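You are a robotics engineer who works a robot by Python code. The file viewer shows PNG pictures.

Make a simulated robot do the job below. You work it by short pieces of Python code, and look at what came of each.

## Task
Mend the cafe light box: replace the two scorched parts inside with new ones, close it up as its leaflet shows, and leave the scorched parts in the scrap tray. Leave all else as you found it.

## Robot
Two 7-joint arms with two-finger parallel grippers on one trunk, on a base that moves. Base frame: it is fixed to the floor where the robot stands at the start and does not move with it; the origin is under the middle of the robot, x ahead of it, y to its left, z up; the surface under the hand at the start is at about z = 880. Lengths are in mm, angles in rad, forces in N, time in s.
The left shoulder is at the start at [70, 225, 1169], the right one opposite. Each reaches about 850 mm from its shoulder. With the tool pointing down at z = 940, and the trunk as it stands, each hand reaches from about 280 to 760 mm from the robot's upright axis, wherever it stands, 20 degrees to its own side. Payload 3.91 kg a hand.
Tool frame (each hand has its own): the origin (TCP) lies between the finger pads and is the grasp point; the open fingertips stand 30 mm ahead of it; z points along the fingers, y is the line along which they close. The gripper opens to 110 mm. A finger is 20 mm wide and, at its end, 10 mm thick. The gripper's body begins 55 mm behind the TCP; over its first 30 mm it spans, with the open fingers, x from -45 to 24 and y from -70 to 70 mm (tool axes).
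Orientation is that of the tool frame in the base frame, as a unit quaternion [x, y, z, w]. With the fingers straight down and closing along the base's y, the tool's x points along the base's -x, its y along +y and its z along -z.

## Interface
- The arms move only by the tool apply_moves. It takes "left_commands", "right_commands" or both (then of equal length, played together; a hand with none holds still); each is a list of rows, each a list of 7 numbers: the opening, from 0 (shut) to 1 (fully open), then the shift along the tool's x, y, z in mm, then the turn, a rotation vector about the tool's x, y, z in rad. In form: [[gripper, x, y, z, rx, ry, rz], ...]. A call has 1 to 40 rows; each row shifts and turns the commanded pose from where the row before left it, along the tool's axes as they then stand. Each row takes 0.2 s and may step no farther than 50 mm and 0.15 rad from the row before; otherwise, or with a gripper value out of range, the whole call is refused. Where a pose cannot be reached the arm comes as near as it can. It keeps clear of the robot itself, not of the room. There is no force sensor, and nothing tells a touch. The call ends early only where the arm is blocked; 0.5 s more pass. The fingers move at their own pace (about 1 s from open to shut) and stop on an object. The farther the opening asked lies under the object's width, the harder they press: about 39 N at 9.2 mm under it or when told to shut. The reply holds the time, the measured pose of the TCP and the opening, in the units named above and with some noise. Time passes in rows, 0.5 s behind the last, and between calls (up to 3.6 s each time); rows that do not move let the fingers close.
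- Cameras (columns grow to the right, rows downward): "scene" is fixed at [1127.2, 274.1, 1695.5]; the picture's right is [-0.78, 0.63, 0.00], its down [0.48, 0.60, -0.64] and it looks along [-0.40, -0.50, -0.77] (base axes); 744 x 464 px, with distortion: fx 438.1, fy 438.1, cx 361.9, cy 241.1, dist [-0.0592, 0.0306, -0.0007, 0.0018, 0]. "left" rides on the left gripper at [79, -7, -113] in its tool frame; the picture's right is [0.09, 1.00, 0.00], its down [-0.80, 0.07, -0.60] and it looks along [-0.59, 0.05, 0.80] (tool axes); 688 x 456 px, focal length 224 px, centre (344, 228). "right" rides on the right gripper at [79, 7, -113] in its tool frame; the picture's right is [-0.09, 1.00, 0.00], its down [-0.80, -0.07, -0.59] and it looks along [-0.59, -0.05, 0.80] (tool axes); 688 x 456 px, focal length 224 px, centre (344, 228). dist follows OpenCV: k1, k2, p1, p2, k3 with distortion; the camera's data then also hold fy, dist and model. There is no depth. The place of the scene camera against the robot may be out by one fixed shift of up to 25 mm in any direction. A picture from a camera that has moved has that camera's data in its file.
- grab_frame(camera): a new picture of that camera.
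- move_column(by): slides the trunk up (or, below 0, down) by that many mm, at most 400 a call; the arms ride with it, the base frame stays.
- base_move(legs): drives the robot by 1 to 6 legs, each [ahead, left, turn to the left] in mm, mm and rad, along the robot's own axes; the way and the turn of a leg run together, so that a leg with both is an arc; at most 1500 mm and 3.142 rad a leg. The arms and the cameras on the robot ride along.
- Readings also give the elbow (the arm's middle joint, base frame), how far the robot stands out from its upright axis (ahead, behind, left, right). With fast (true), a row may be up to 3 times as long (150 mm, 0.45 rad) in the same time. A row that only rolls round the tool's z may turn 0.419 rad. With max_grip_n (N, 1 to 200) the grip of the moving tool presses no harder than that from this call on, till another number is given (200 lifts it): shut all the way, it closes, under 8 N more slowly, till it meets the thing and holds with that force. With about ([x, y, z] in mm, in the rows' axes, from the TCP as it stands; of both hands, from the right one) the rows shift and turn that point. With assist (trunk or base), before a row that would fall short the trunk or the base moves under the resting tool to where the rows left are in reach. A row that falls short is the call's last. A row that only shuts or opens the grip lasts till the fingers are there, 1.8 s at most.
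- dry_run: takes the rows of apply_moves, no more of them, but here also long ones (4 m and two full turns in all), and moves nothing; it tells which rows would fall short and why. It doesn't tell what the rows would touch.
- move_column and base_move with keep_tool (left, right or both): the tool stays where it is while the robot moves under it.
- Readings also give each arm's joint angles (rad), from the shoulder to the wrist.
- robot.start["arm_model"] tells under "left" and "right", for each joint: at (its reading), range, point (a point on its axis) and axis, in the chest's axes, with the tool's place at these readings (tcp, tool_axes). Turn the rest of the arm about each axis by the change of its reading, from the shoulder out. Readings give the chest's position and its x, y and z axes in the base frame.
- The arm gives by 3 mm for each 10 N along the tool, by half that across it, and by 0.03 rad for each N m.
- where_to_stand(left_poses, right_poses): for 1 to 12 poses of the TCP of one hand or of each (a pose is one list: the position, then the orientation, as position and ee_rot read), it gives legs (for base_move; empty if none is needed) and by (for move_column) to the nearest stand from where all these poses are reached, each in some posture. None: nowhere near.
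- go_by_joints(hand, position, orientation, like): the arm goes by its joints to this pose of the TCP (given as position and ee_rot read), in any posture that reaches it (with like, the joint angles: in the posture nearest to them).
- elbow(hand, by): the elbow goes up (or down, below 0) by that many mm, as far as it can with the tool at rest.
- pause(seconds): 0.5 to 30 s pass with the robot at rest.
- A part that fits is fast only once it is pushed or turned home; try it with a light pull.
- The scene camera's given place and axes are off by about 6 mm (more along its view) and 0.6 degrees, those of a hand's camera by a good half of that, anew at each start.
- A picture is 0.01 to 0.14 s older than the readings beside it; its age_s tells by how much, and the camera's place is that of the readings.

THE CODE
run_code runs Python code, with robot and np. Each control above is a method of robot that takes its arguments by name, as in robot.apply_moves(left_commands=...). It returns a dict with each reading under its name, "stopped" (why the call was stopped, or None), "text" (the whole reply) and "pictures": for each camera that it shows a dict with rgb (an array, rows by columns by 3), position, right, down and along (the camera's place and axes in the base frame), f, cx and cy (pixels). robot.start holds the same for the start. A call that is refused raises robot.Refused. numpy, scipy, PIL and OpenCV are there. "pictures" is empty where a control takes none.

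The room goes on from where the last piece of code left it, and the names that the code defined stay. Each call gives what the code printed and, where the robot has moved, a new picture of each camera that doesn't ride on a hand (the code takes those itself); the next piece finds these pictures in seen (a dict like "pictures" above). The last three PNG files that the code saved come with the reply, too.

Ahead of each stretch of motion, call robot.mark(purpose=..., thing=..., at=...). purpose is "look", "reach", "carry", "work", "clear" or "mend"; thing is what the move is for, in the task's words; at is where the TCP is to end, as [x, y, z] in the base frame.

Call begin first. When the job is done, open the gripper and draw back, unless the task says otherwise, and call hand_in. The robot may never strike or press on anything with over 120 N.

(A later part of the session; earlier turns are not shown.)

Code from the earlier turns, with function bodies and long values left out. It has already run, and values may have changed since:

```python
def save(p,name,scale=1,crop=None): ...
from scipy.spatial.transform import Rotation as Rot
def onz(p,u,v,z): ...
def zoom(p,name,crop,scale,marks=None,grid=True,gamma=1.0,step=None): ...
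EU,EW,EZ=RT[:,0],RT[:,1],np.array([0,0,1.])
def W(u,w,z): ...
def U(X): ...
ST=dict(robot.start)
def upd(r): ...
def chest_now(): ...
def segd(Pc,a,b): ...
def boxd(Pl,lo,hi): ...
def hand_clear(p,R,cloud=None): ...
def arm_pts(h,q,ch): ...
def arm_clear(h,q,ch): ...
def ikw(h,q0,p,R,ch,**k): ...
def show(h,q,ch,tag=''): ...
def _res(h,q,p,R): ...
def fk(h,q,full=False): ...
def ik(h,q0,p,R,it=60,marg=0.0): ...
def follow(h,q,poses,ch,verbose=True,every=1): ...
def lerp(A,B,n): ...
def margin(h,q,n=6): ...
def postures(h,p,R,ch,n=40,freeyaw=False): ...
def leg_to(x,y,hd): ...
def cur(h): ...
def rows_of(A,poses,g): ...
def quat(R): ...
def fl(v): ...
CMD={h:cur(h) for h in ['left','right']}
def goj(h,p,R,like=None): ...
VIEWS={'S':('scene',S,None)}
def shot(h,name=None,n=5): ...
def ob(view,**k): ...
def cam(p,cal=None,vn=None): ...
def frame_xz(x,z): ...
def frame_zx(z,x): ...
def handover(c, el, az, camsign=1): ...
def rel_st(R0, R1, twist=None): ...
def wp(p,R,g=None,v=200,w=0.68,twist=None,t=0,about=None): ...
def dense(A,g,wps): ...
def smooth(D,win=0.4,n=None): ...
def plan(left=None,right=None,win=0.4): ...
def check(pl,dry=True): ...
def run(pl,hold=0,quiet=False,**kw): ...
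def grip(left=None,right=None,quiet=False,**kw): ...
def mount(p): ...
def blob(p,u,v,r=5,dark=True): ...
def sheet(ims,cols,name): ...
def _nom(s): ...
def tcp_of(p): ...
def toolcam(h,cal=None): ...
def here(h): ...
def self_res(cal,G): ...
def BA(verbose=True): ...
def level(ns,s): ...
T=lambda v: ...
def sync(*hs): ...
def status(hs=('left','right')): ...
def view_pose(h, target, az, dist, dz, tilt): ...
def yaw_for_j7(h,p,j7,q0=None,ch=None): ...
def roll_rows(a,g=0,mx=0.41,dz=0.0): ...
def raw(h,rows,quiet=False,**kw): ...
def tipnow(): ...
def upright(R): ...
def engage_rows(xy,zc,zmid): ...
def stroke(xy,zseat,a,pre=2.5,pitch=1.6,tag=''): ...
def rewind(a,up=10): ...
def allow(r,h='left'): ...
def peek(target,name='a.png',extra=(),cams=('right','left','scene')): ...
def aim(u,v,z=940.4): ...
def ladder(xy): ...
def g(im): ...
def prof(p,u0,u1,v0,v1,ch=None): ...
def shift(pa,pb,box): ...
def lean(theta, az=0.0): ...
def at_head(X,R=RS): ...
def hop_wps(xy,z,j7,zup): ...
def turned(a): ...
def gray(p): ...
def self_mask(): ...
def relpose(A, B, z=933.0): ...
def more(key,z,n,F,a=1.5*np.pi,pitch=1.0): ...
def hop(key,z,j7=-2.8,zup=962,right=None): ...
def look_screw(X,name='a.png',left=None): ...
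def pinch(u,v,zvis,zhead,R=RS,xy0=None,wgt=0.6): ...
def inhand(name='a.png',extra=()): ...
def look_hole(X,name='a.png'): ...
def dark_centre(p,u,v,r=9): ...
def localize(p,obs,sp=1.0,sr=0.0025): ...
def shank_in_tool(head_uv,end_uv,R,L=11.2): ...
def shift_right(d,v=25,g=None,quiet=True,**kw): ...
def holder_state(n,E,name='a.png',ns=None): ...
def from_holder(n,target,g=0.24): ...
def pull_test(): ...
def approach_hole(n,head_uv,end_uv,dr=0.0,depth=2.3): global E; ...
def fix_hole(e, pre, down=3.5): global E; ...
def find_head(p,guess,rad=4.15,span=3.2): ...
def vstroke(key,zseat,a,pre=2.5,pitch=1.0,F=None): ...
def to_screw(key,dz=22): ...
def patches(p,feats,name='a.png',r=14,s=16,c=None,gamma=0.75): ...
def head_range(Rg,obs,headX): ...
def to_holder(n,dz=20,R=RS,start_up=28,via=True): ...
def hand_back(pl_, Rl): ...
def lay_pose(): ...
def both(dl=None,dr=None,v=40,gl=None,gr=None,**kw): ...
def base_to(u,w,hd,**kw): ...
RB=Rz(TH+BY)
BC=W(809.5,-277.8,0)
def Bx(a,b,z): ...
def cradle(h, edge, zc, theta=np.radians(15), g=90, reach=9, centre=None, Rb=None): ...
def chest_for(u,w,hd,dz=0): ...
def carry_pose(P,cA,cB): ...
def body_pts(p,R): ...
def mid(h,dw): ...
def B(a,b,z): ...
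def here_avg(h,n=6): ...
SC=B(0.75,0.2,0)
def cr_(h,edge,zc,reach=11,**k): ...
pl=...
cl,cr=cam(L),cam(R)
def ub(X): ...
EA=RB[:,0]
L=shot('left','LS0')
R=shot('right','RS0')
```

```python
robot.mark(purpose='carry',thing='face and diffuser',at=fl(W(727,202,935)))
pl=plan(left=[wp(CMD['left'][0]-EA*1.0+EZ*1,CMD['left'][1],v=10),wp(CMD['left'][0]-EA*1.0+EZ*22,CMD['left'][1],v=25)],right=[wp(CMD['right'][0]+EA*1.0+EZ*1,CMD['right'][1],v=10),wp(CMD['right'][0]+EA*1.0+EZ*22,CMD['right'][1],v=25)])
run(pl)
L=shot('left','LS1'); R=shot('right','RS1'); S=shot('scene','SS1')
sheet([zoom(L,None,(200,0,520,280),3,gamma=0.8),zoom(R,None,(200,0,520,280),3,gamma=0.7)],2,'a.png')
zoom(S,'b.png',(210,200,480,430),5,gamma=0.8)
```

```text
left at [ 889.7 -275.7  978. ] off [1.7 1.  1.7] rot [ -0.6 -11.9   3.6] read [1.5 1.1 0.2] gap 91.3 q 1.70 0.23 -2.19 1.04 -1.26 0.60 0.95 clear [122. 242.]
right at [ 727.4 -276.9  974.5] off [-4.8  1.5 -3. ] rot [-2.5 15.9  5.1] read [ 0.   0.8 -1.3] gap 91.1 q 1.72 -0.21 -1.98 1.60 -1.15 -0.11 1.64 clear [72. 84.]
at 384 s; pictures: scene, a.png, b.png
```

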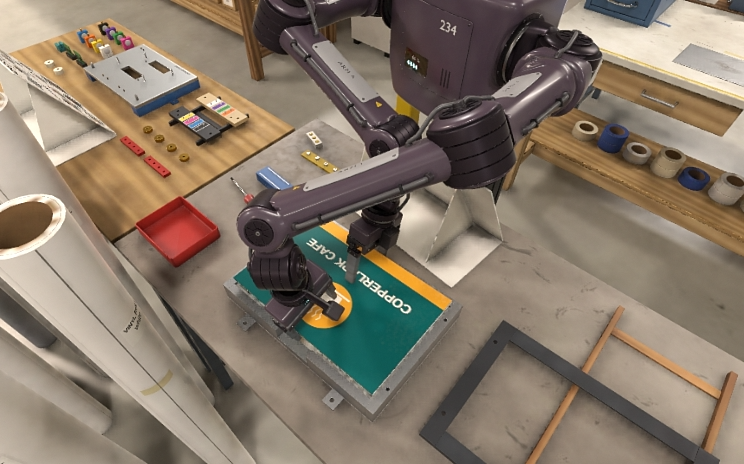

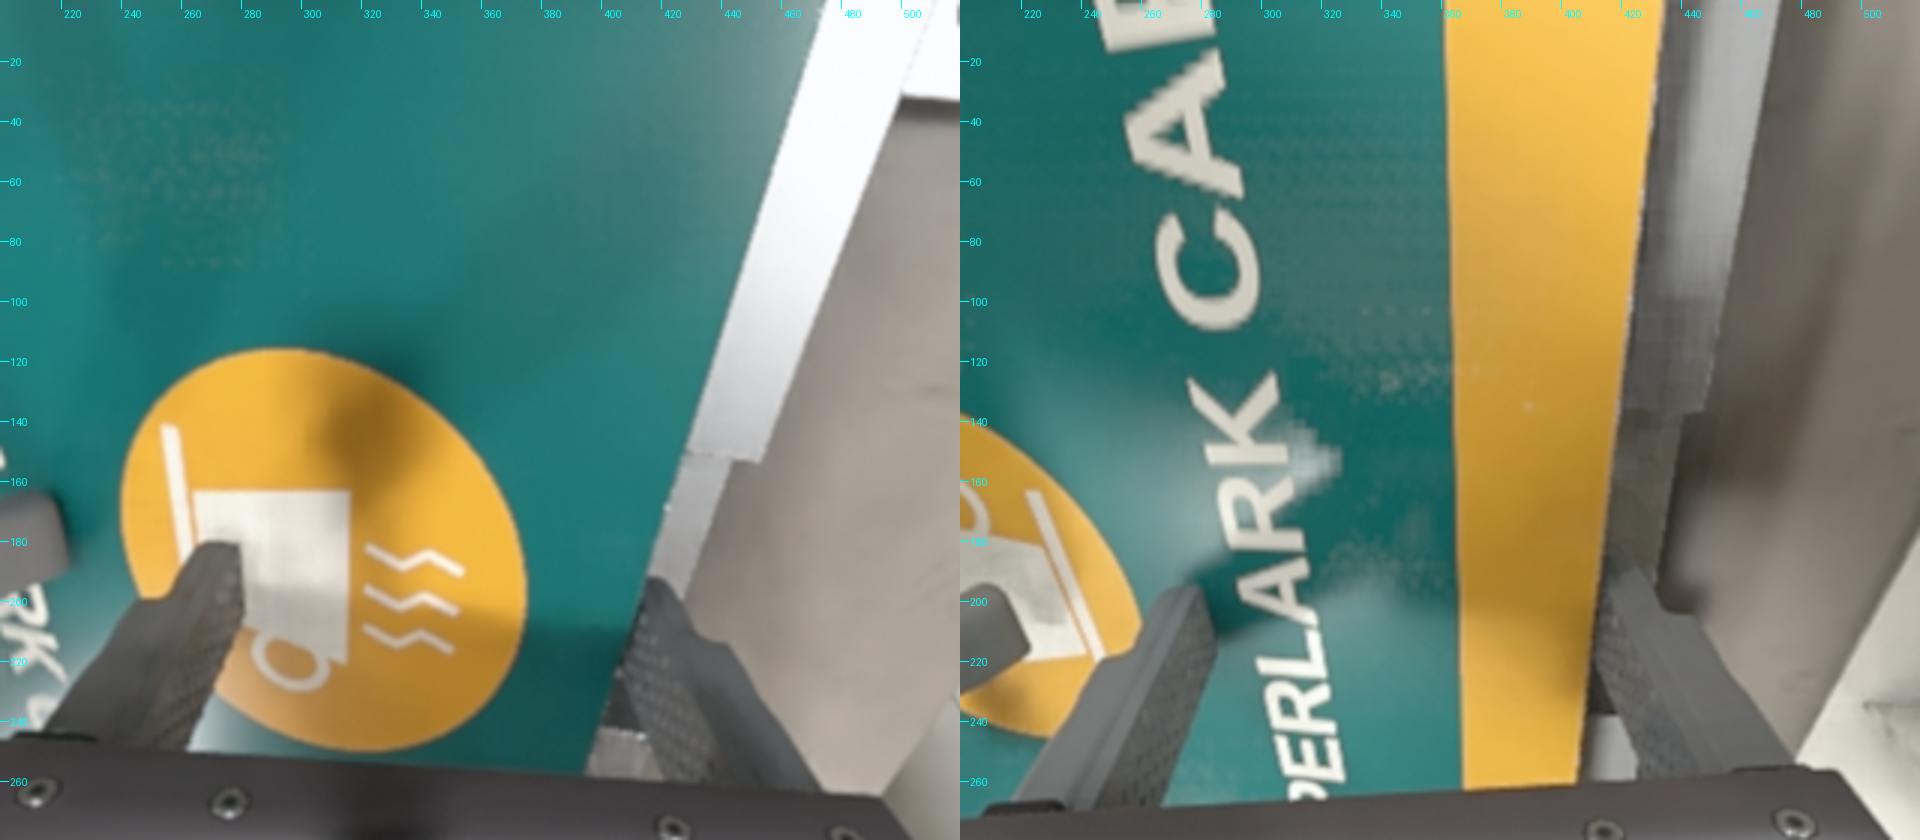

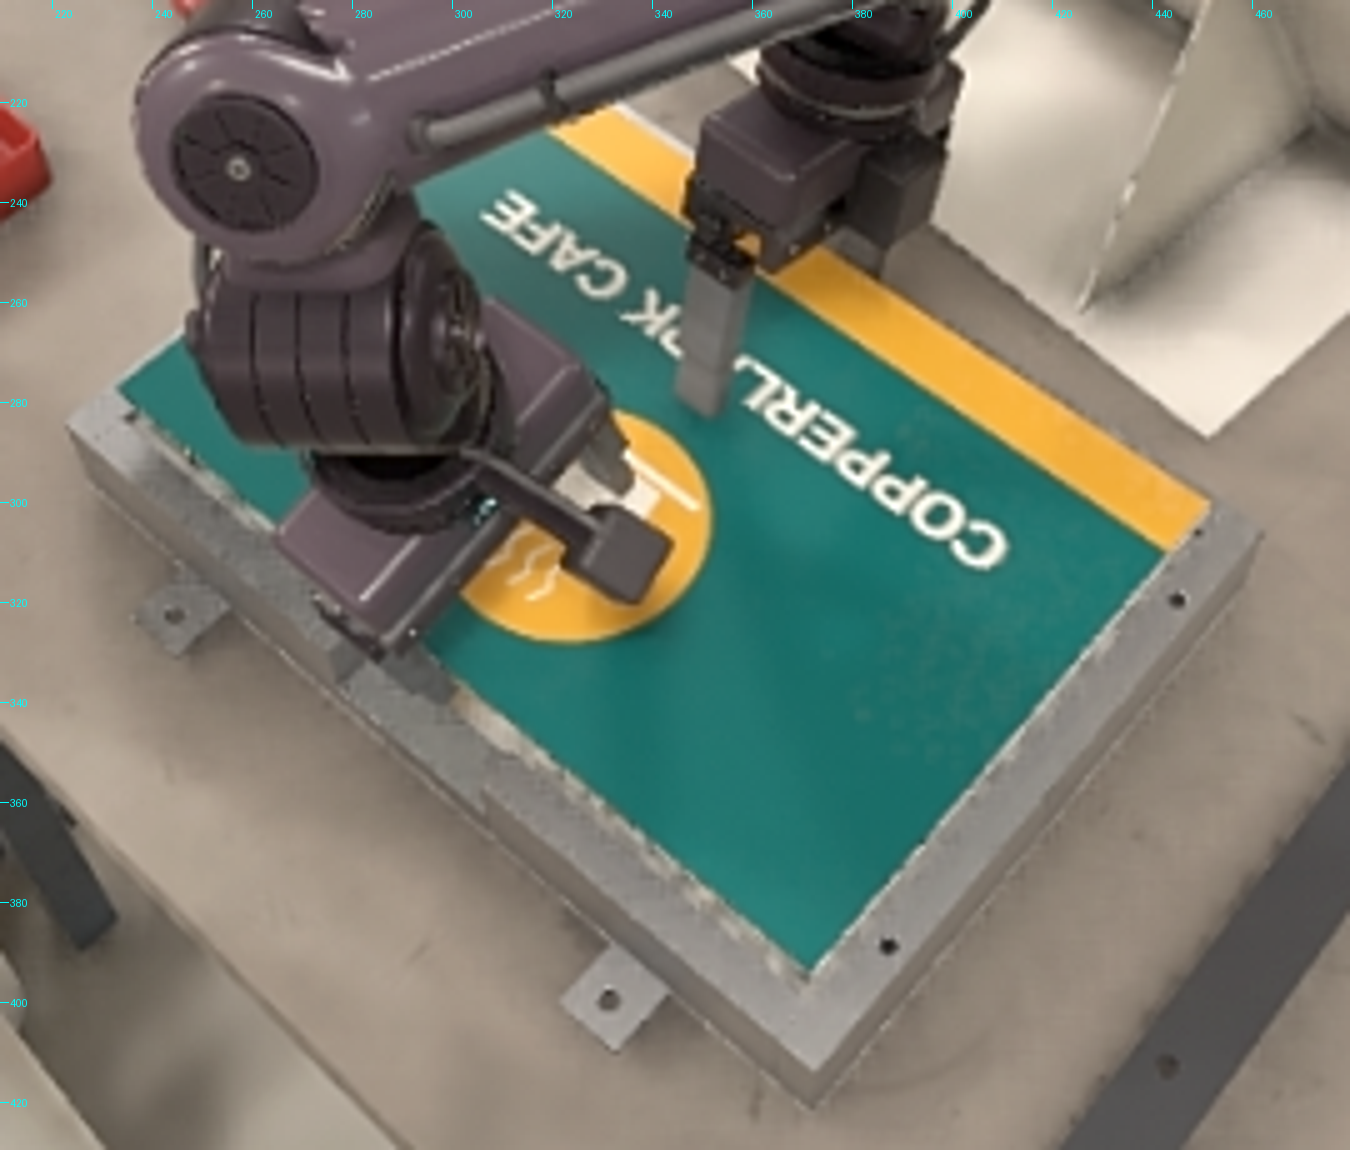

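```python
S=shot('scene','SS1',n=12)
sheet([zoom(S,None,(335,360,410,425),12,gamma=0.8),zoom(VIEWS['SS0'],None,(335,360,410,425),12,gamma=0.8),zoom(S,None,(265,310,340,375),12,gamma=0.8),zoom(S,None,(215,255,290,320),12,gamma=0.8)],2,'a.png')
```

```text
at 384 s; pictures: a.png
```

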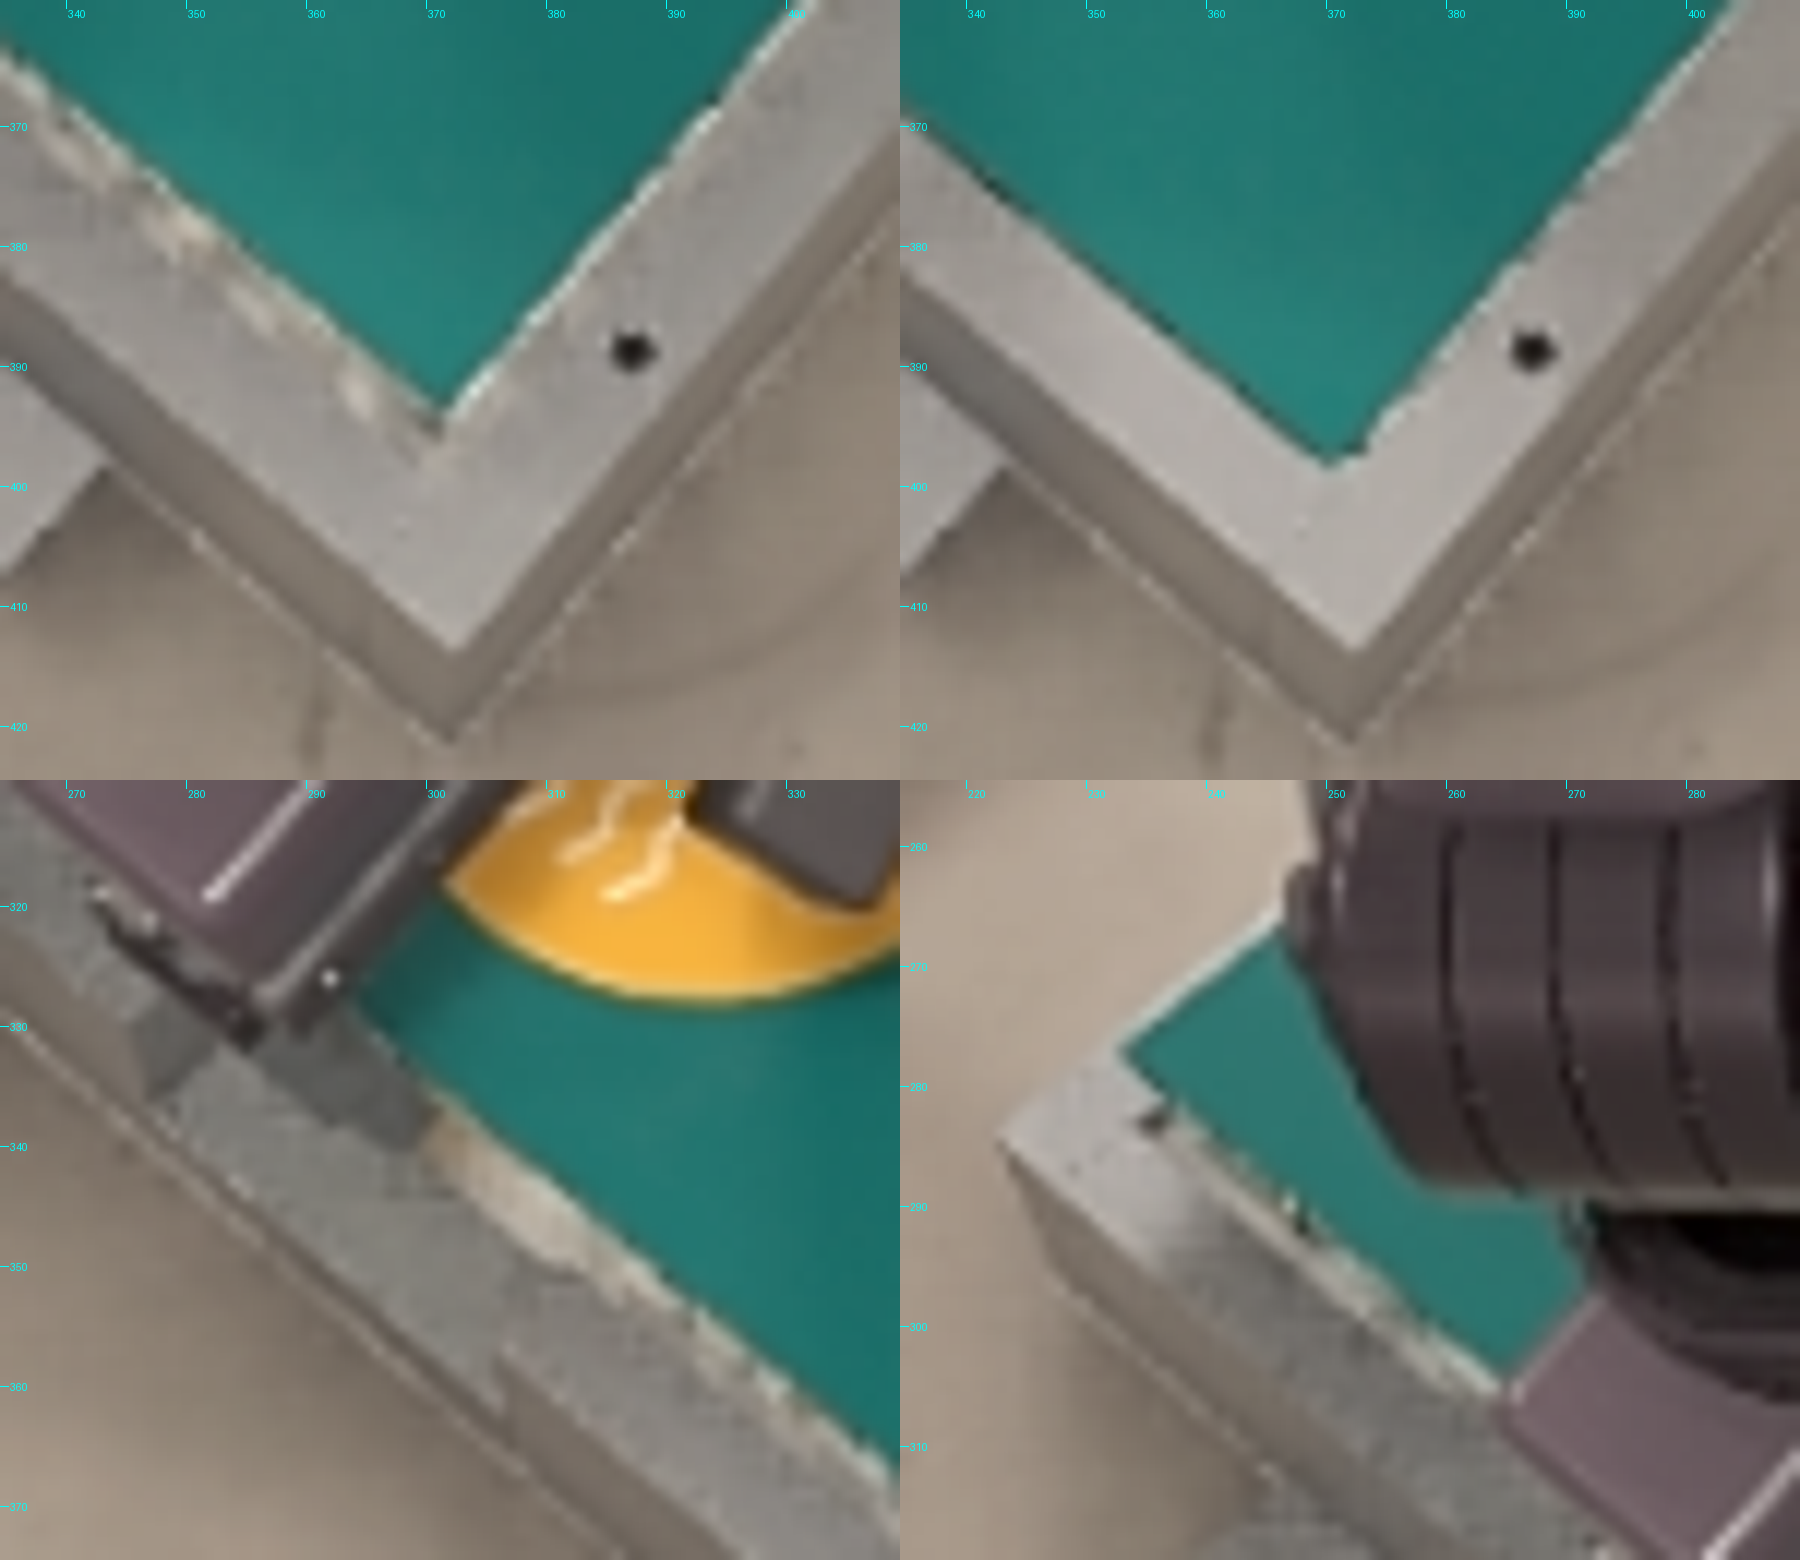

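```python
both(EZ*24,EZ*24,v=45)
L=shot('left','LS2'); R=shot('right','RS2'); S=shot('scene','SS2',n=8)
sheet([zoom(S,None,(335,350,410,415),12,gamma=0.8),zoom(S,None,(400,280,475,345),12,gamma=0.8),zoom(S,None,(265,300,340,365),12,gamma=0.8),zoom(S,None,(215,245,290,310),12,gamma=0.8)],2,'a.png')
sheet([zoom(L,None,(200,0,520,280),3,gamma=0.8),zoom(R,None,(200,0,520,280),3,gamma=0.7)],2,'b.png')
```

```text
left at [ 891.7 -275.8 1000.8] off [3.7 0.9 0.5] rot [ -0.3 -12.2   3.1] read [-0.4  0.6  1.3] gap 91.3 q 1.75 0.25 -2.18 1.06 -1.30 0.62 0.94 clear [127. 251.]
right at [ 727.1 -275.5  999. ] off [-5.1  2.9 -2.5] rot [-1.5 15.5  3.9] read [-0.4  0.1 -0.9] gap 91.1 q 1.76 -0.19 -1.93 1.62 -1.19 -0.08 1.65 clear [78. 75.]
at 386 s; pictures: scene, a.png, b.png
```

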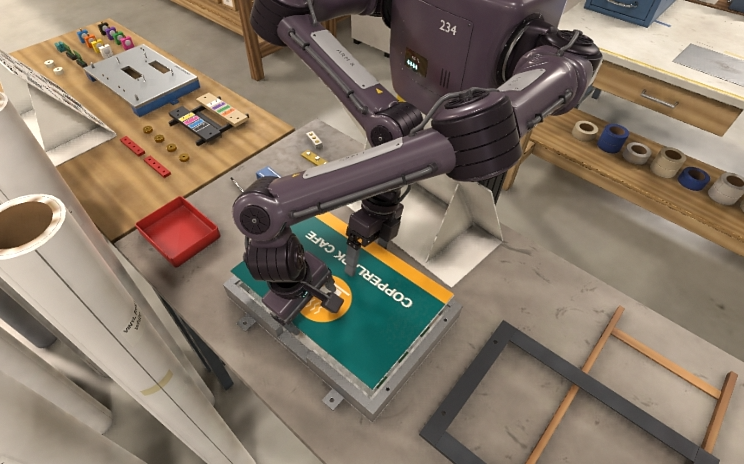

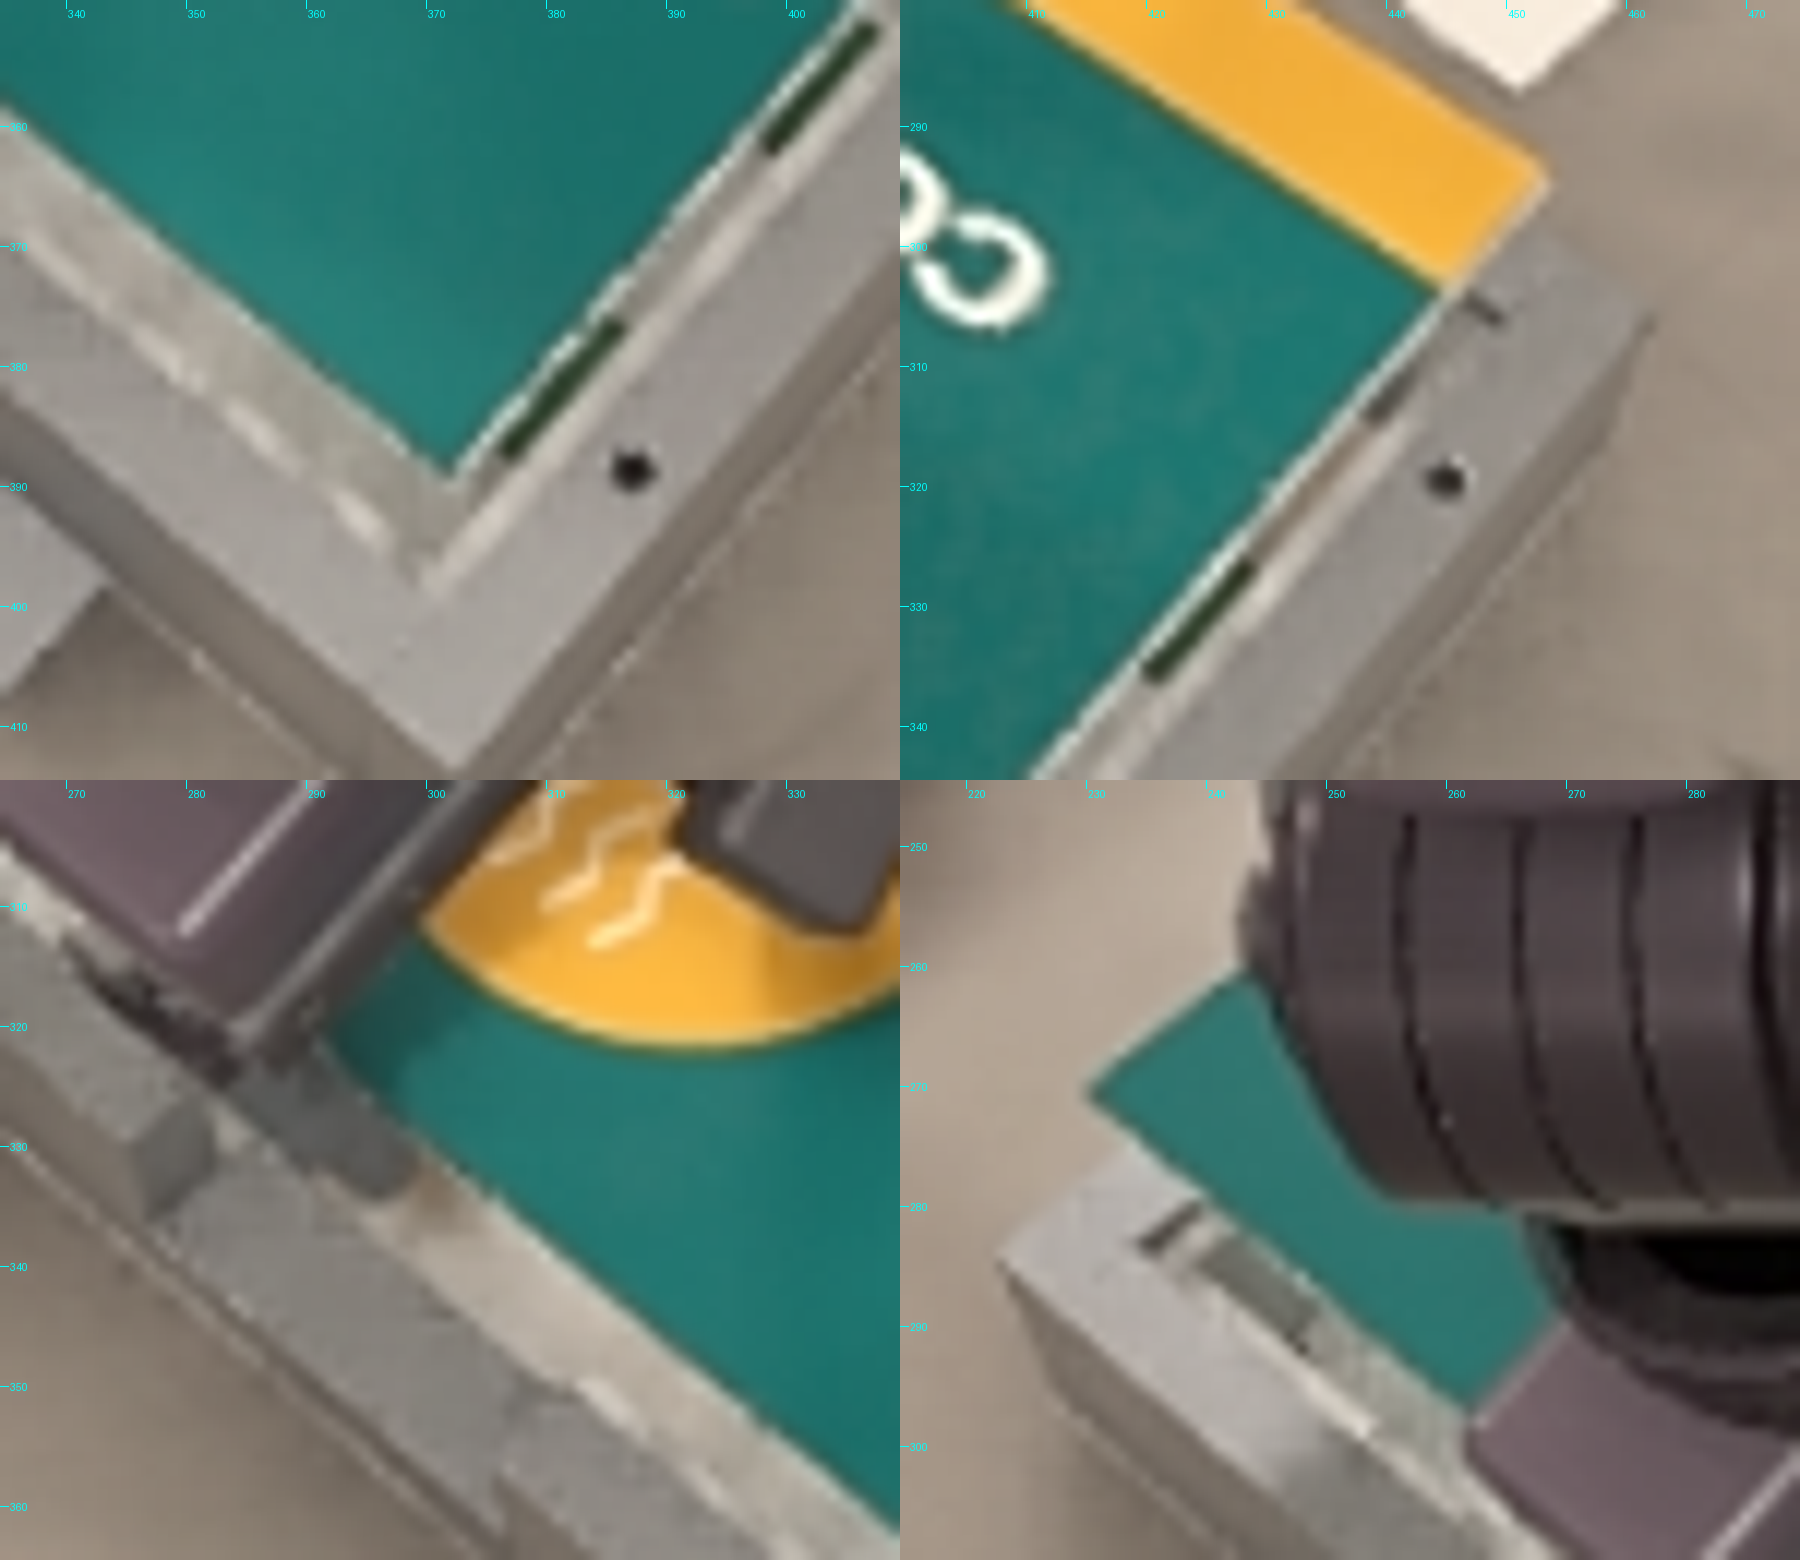

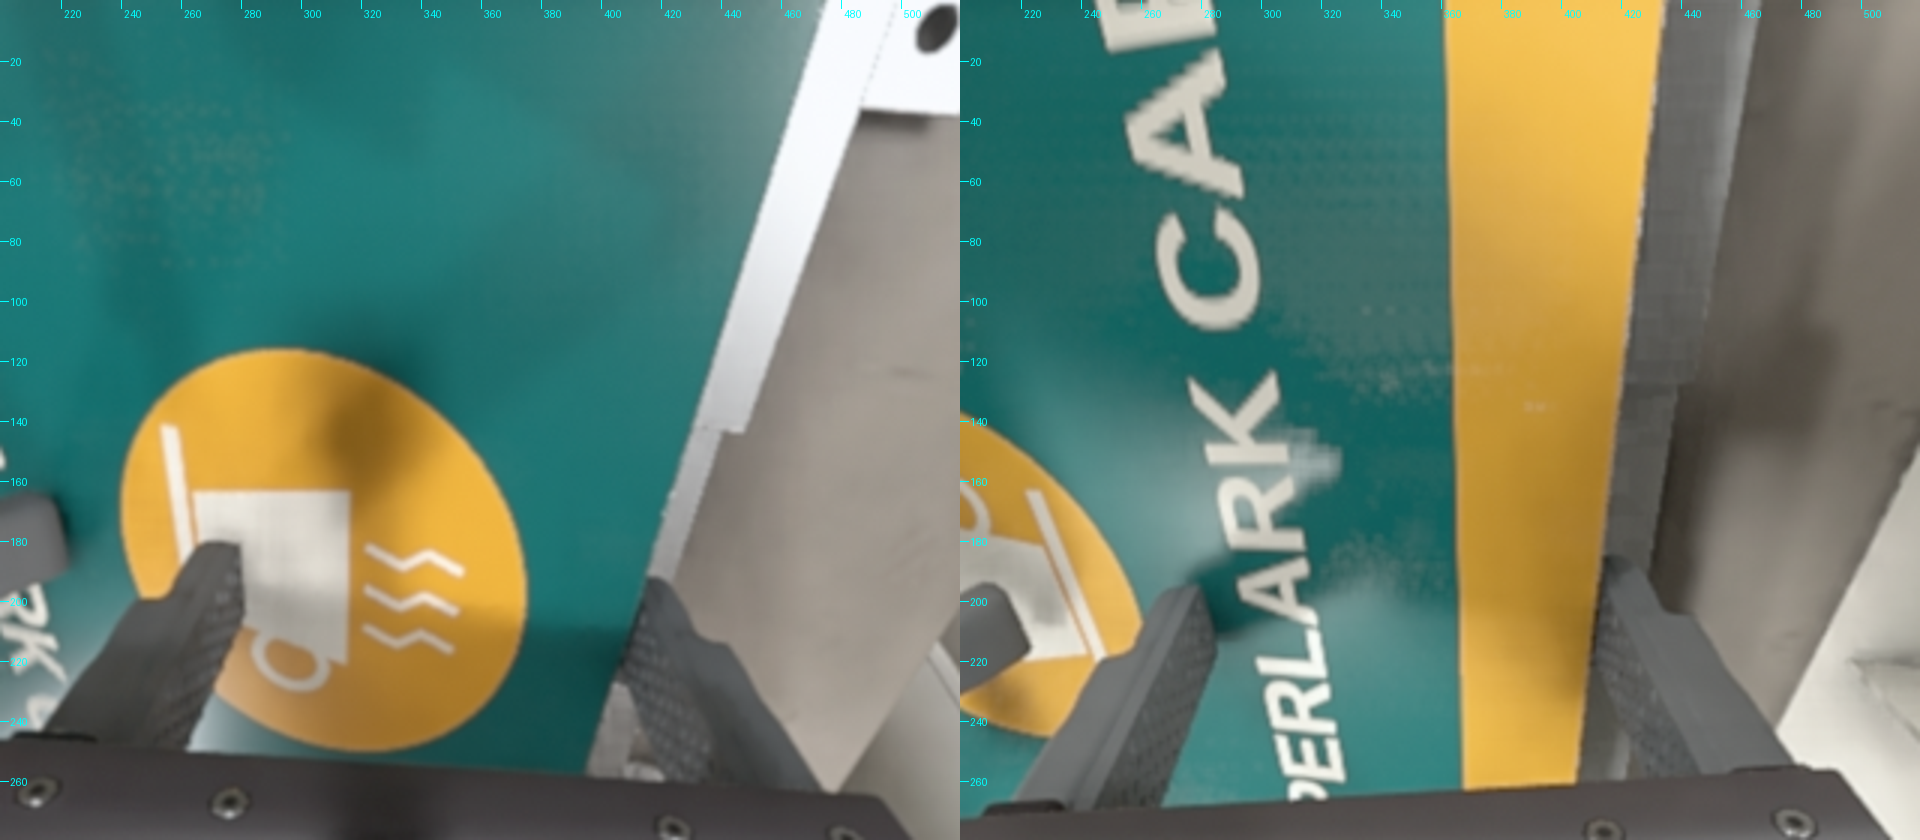

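```python
hd=np.arctan2(chest_now()[1][1,0],chest_now()[1][0,0]); print(hd)
for h in ('left','right'):
    print(h,np.array([np.round(arm_clear(h,ST[h+'_joint angles'],chest_for(322,w,hd))) for w in np.linspace(-342,100,10)]).T)
STAND_SHEETS=(*U(np.r_[ST['robot x, y, heading'][:2],0])[:2],hd)
base_to(322,100,hd)
L=shot('left','LS3'); R=shot('right','RS3'); S=shot('scene','SS3',n=8)
sheet([zoom(L,None,(200,0,520,280),3,gamma=0.8),zoom(R,None,(200,0,520,280),3,gamma=0.7)],2,'b.png')
zoom(S,'a.png',(210,200,480,430),6,gamma=0.9)
```

```text
0.030702166997328344
left [[127. 135. 154. 182. 215. 253. 294. 336. 372. 403.]
 [251. 245. 247. 257. 269. 275. 288. 309. 336. 367.]]
right [[ 78.  73.  69.  65.  74. 100. 133. 141. 142. 143.]
 [ 75.  70.  66.  66.  68.  90. 104. 129. 166. 208.]]
base at [320.9  93.8   0. ] 0.022
left at [ 892.4  156.9 1001. ] off [ 4.7  1.  -0.1] rot [  0.8 -12.1   2.3] read [1.1 0.1 0.3] gap 91.3 q 1.75 0.25 -2.18 1.06 -1.30 0.62 0.94 clear [397. 361.]
right at [727.8 159.2 998.2] off [-4.2  3.4 -4.1] rot [-2.5 15.7  5.5] read [ 1.3 -1.5 -0.5] gap 91.1 q 1.76 -0.19 -1.93 1.62 -1.19 -0.08 1.65 clear [144. 201.]
at 389 s; pictures: scene, b.png, a.png
```

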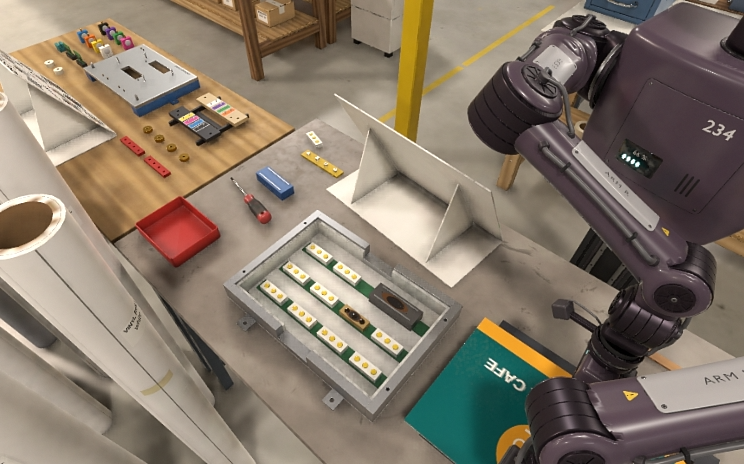

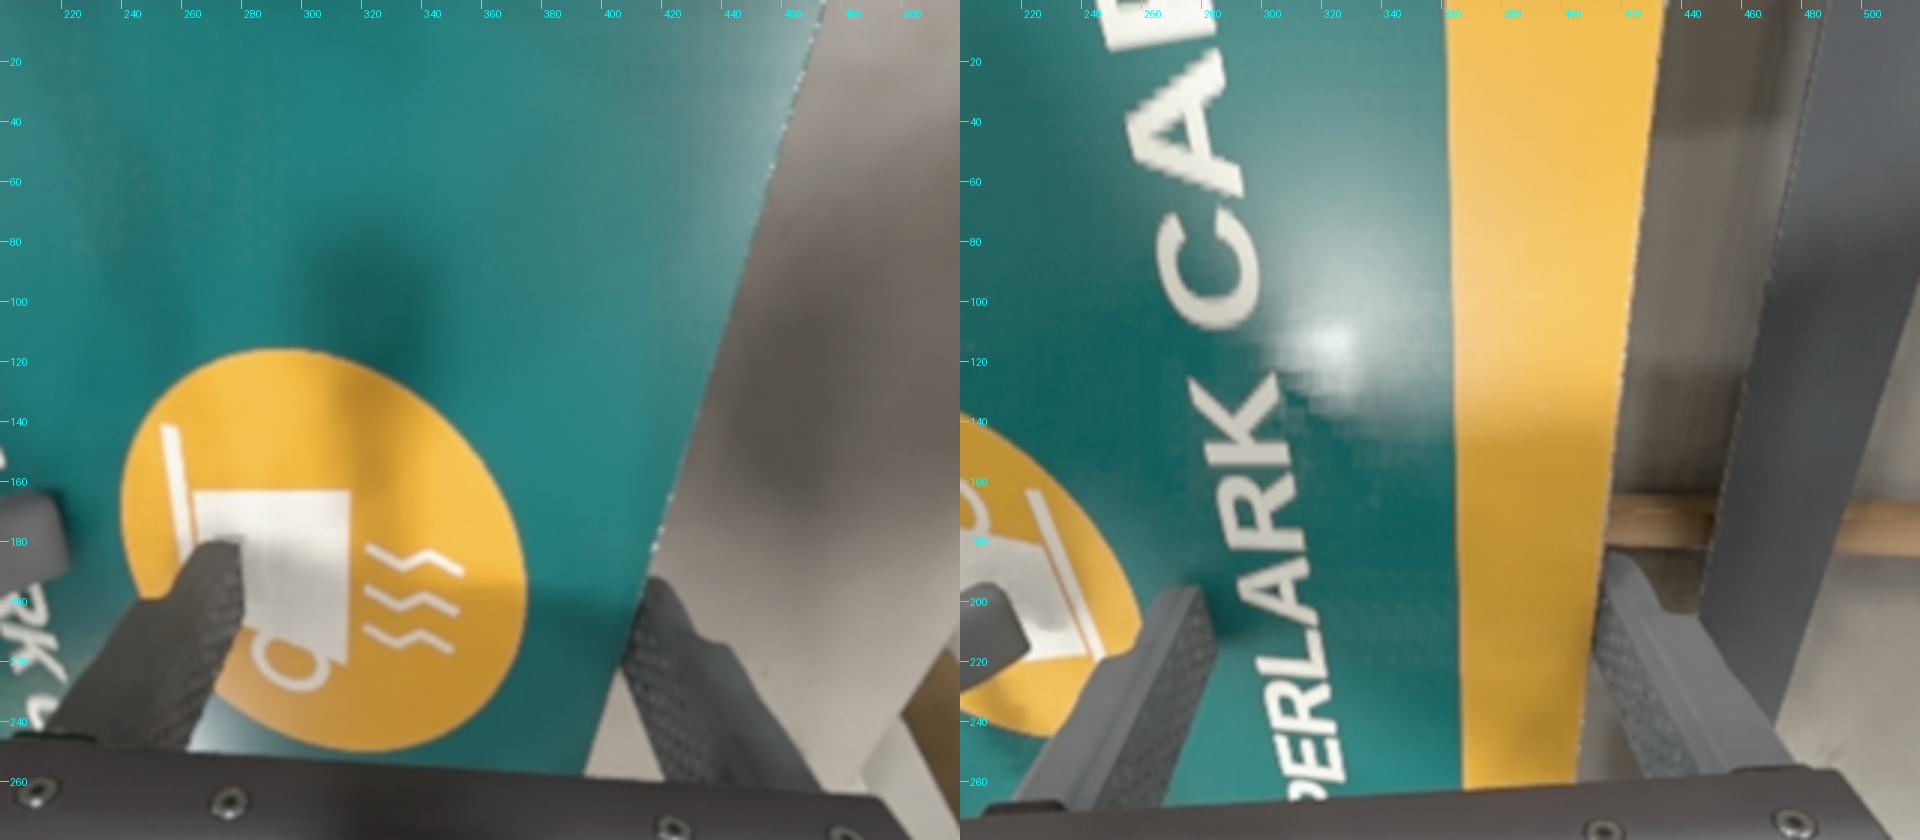

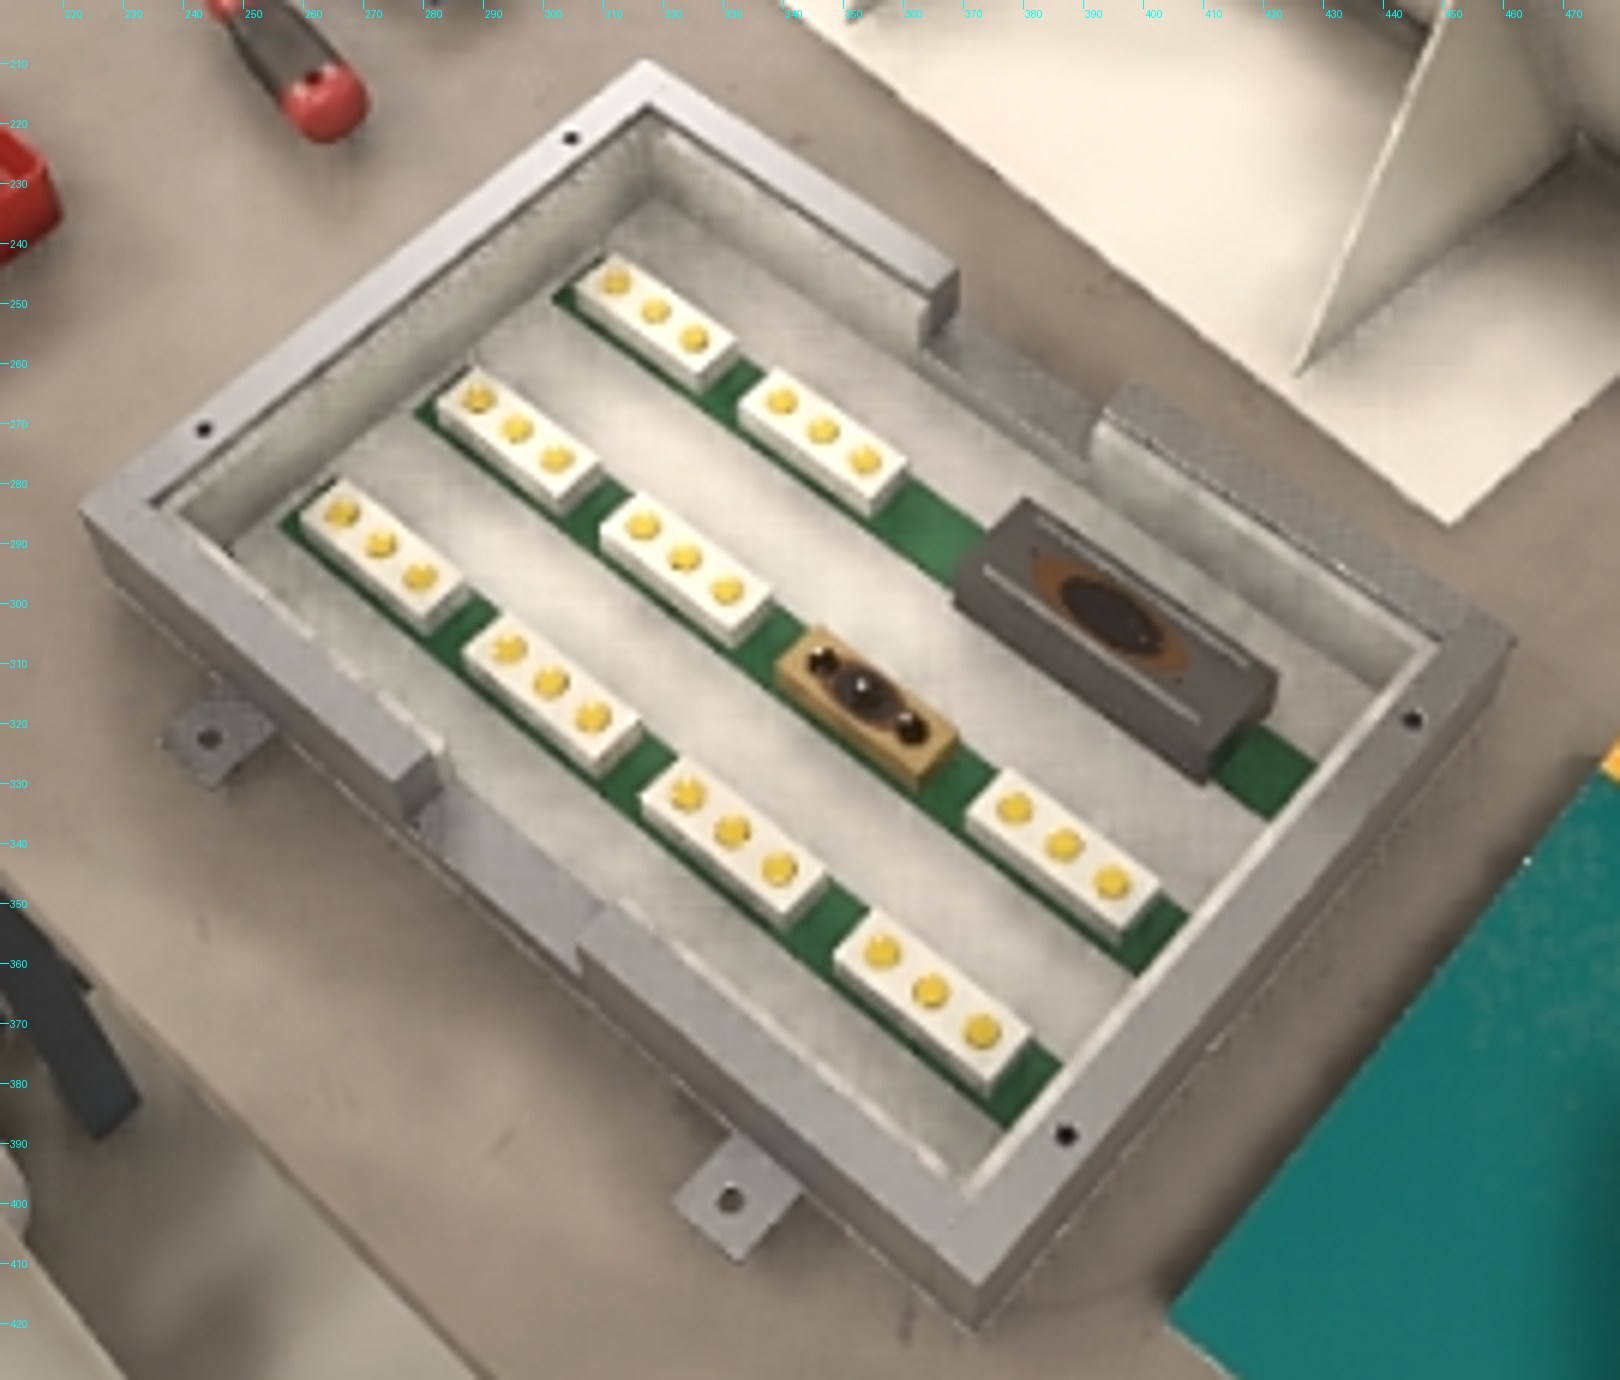

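```python
cl,cr=cam(L),cam(R)
print('bar inner',U(onz(cr,467,105,906)),U(onz(cr,452,185,906)),'outer',U(onz(cr,508,115,906)),U(onz(cr,478,225,906)))
print('rail top',U(onz(cr,430,170,895)),U(onz(cr,430,182,895)),'bottom',U(onz(cr,430,164,881)))
d={h:W(0,48,0) for h in CMD}
pl=plan(**{h:[wp(CMD[h][0]+d[h]-EZ*22,CMD[h][1],v=50),wp(CMD[h][0]+d[h]-EZ*55,CMD[h][1],v=40)] for h in CMD},win=0.6)
check(pl)
save(L,'b.png',2); save(R,'c.png',2)
```

```text
bar inner [654.4 110.  906. ] [652.1 173.8 906. ] outer [625.8 117.5 906. ] [620.7 215.1 906. ]
rail top [671.5 164.7 895. ] [669.8 176.8 895. ] bottom [670.9 164.3 881. ]
left n=13 err [0.1 0. ] minclear [392.8 357. ]  1.66  0.33 -2.22  1.08 -1.21  0.56  0.90 elbow [ 730.  346. 1327.] clear arm 416 hand 400
right n=13 err [0. 0.] minclear [126.5 199.5]  1.65 -0.38 -2.02  1.40 -1.12 -0.11  1.63 elbow [ 649.  -52. 1328.] clear arm 127 hand 249
every row is in reach
at 389 s; pictures: scene, b.png, c.png
```

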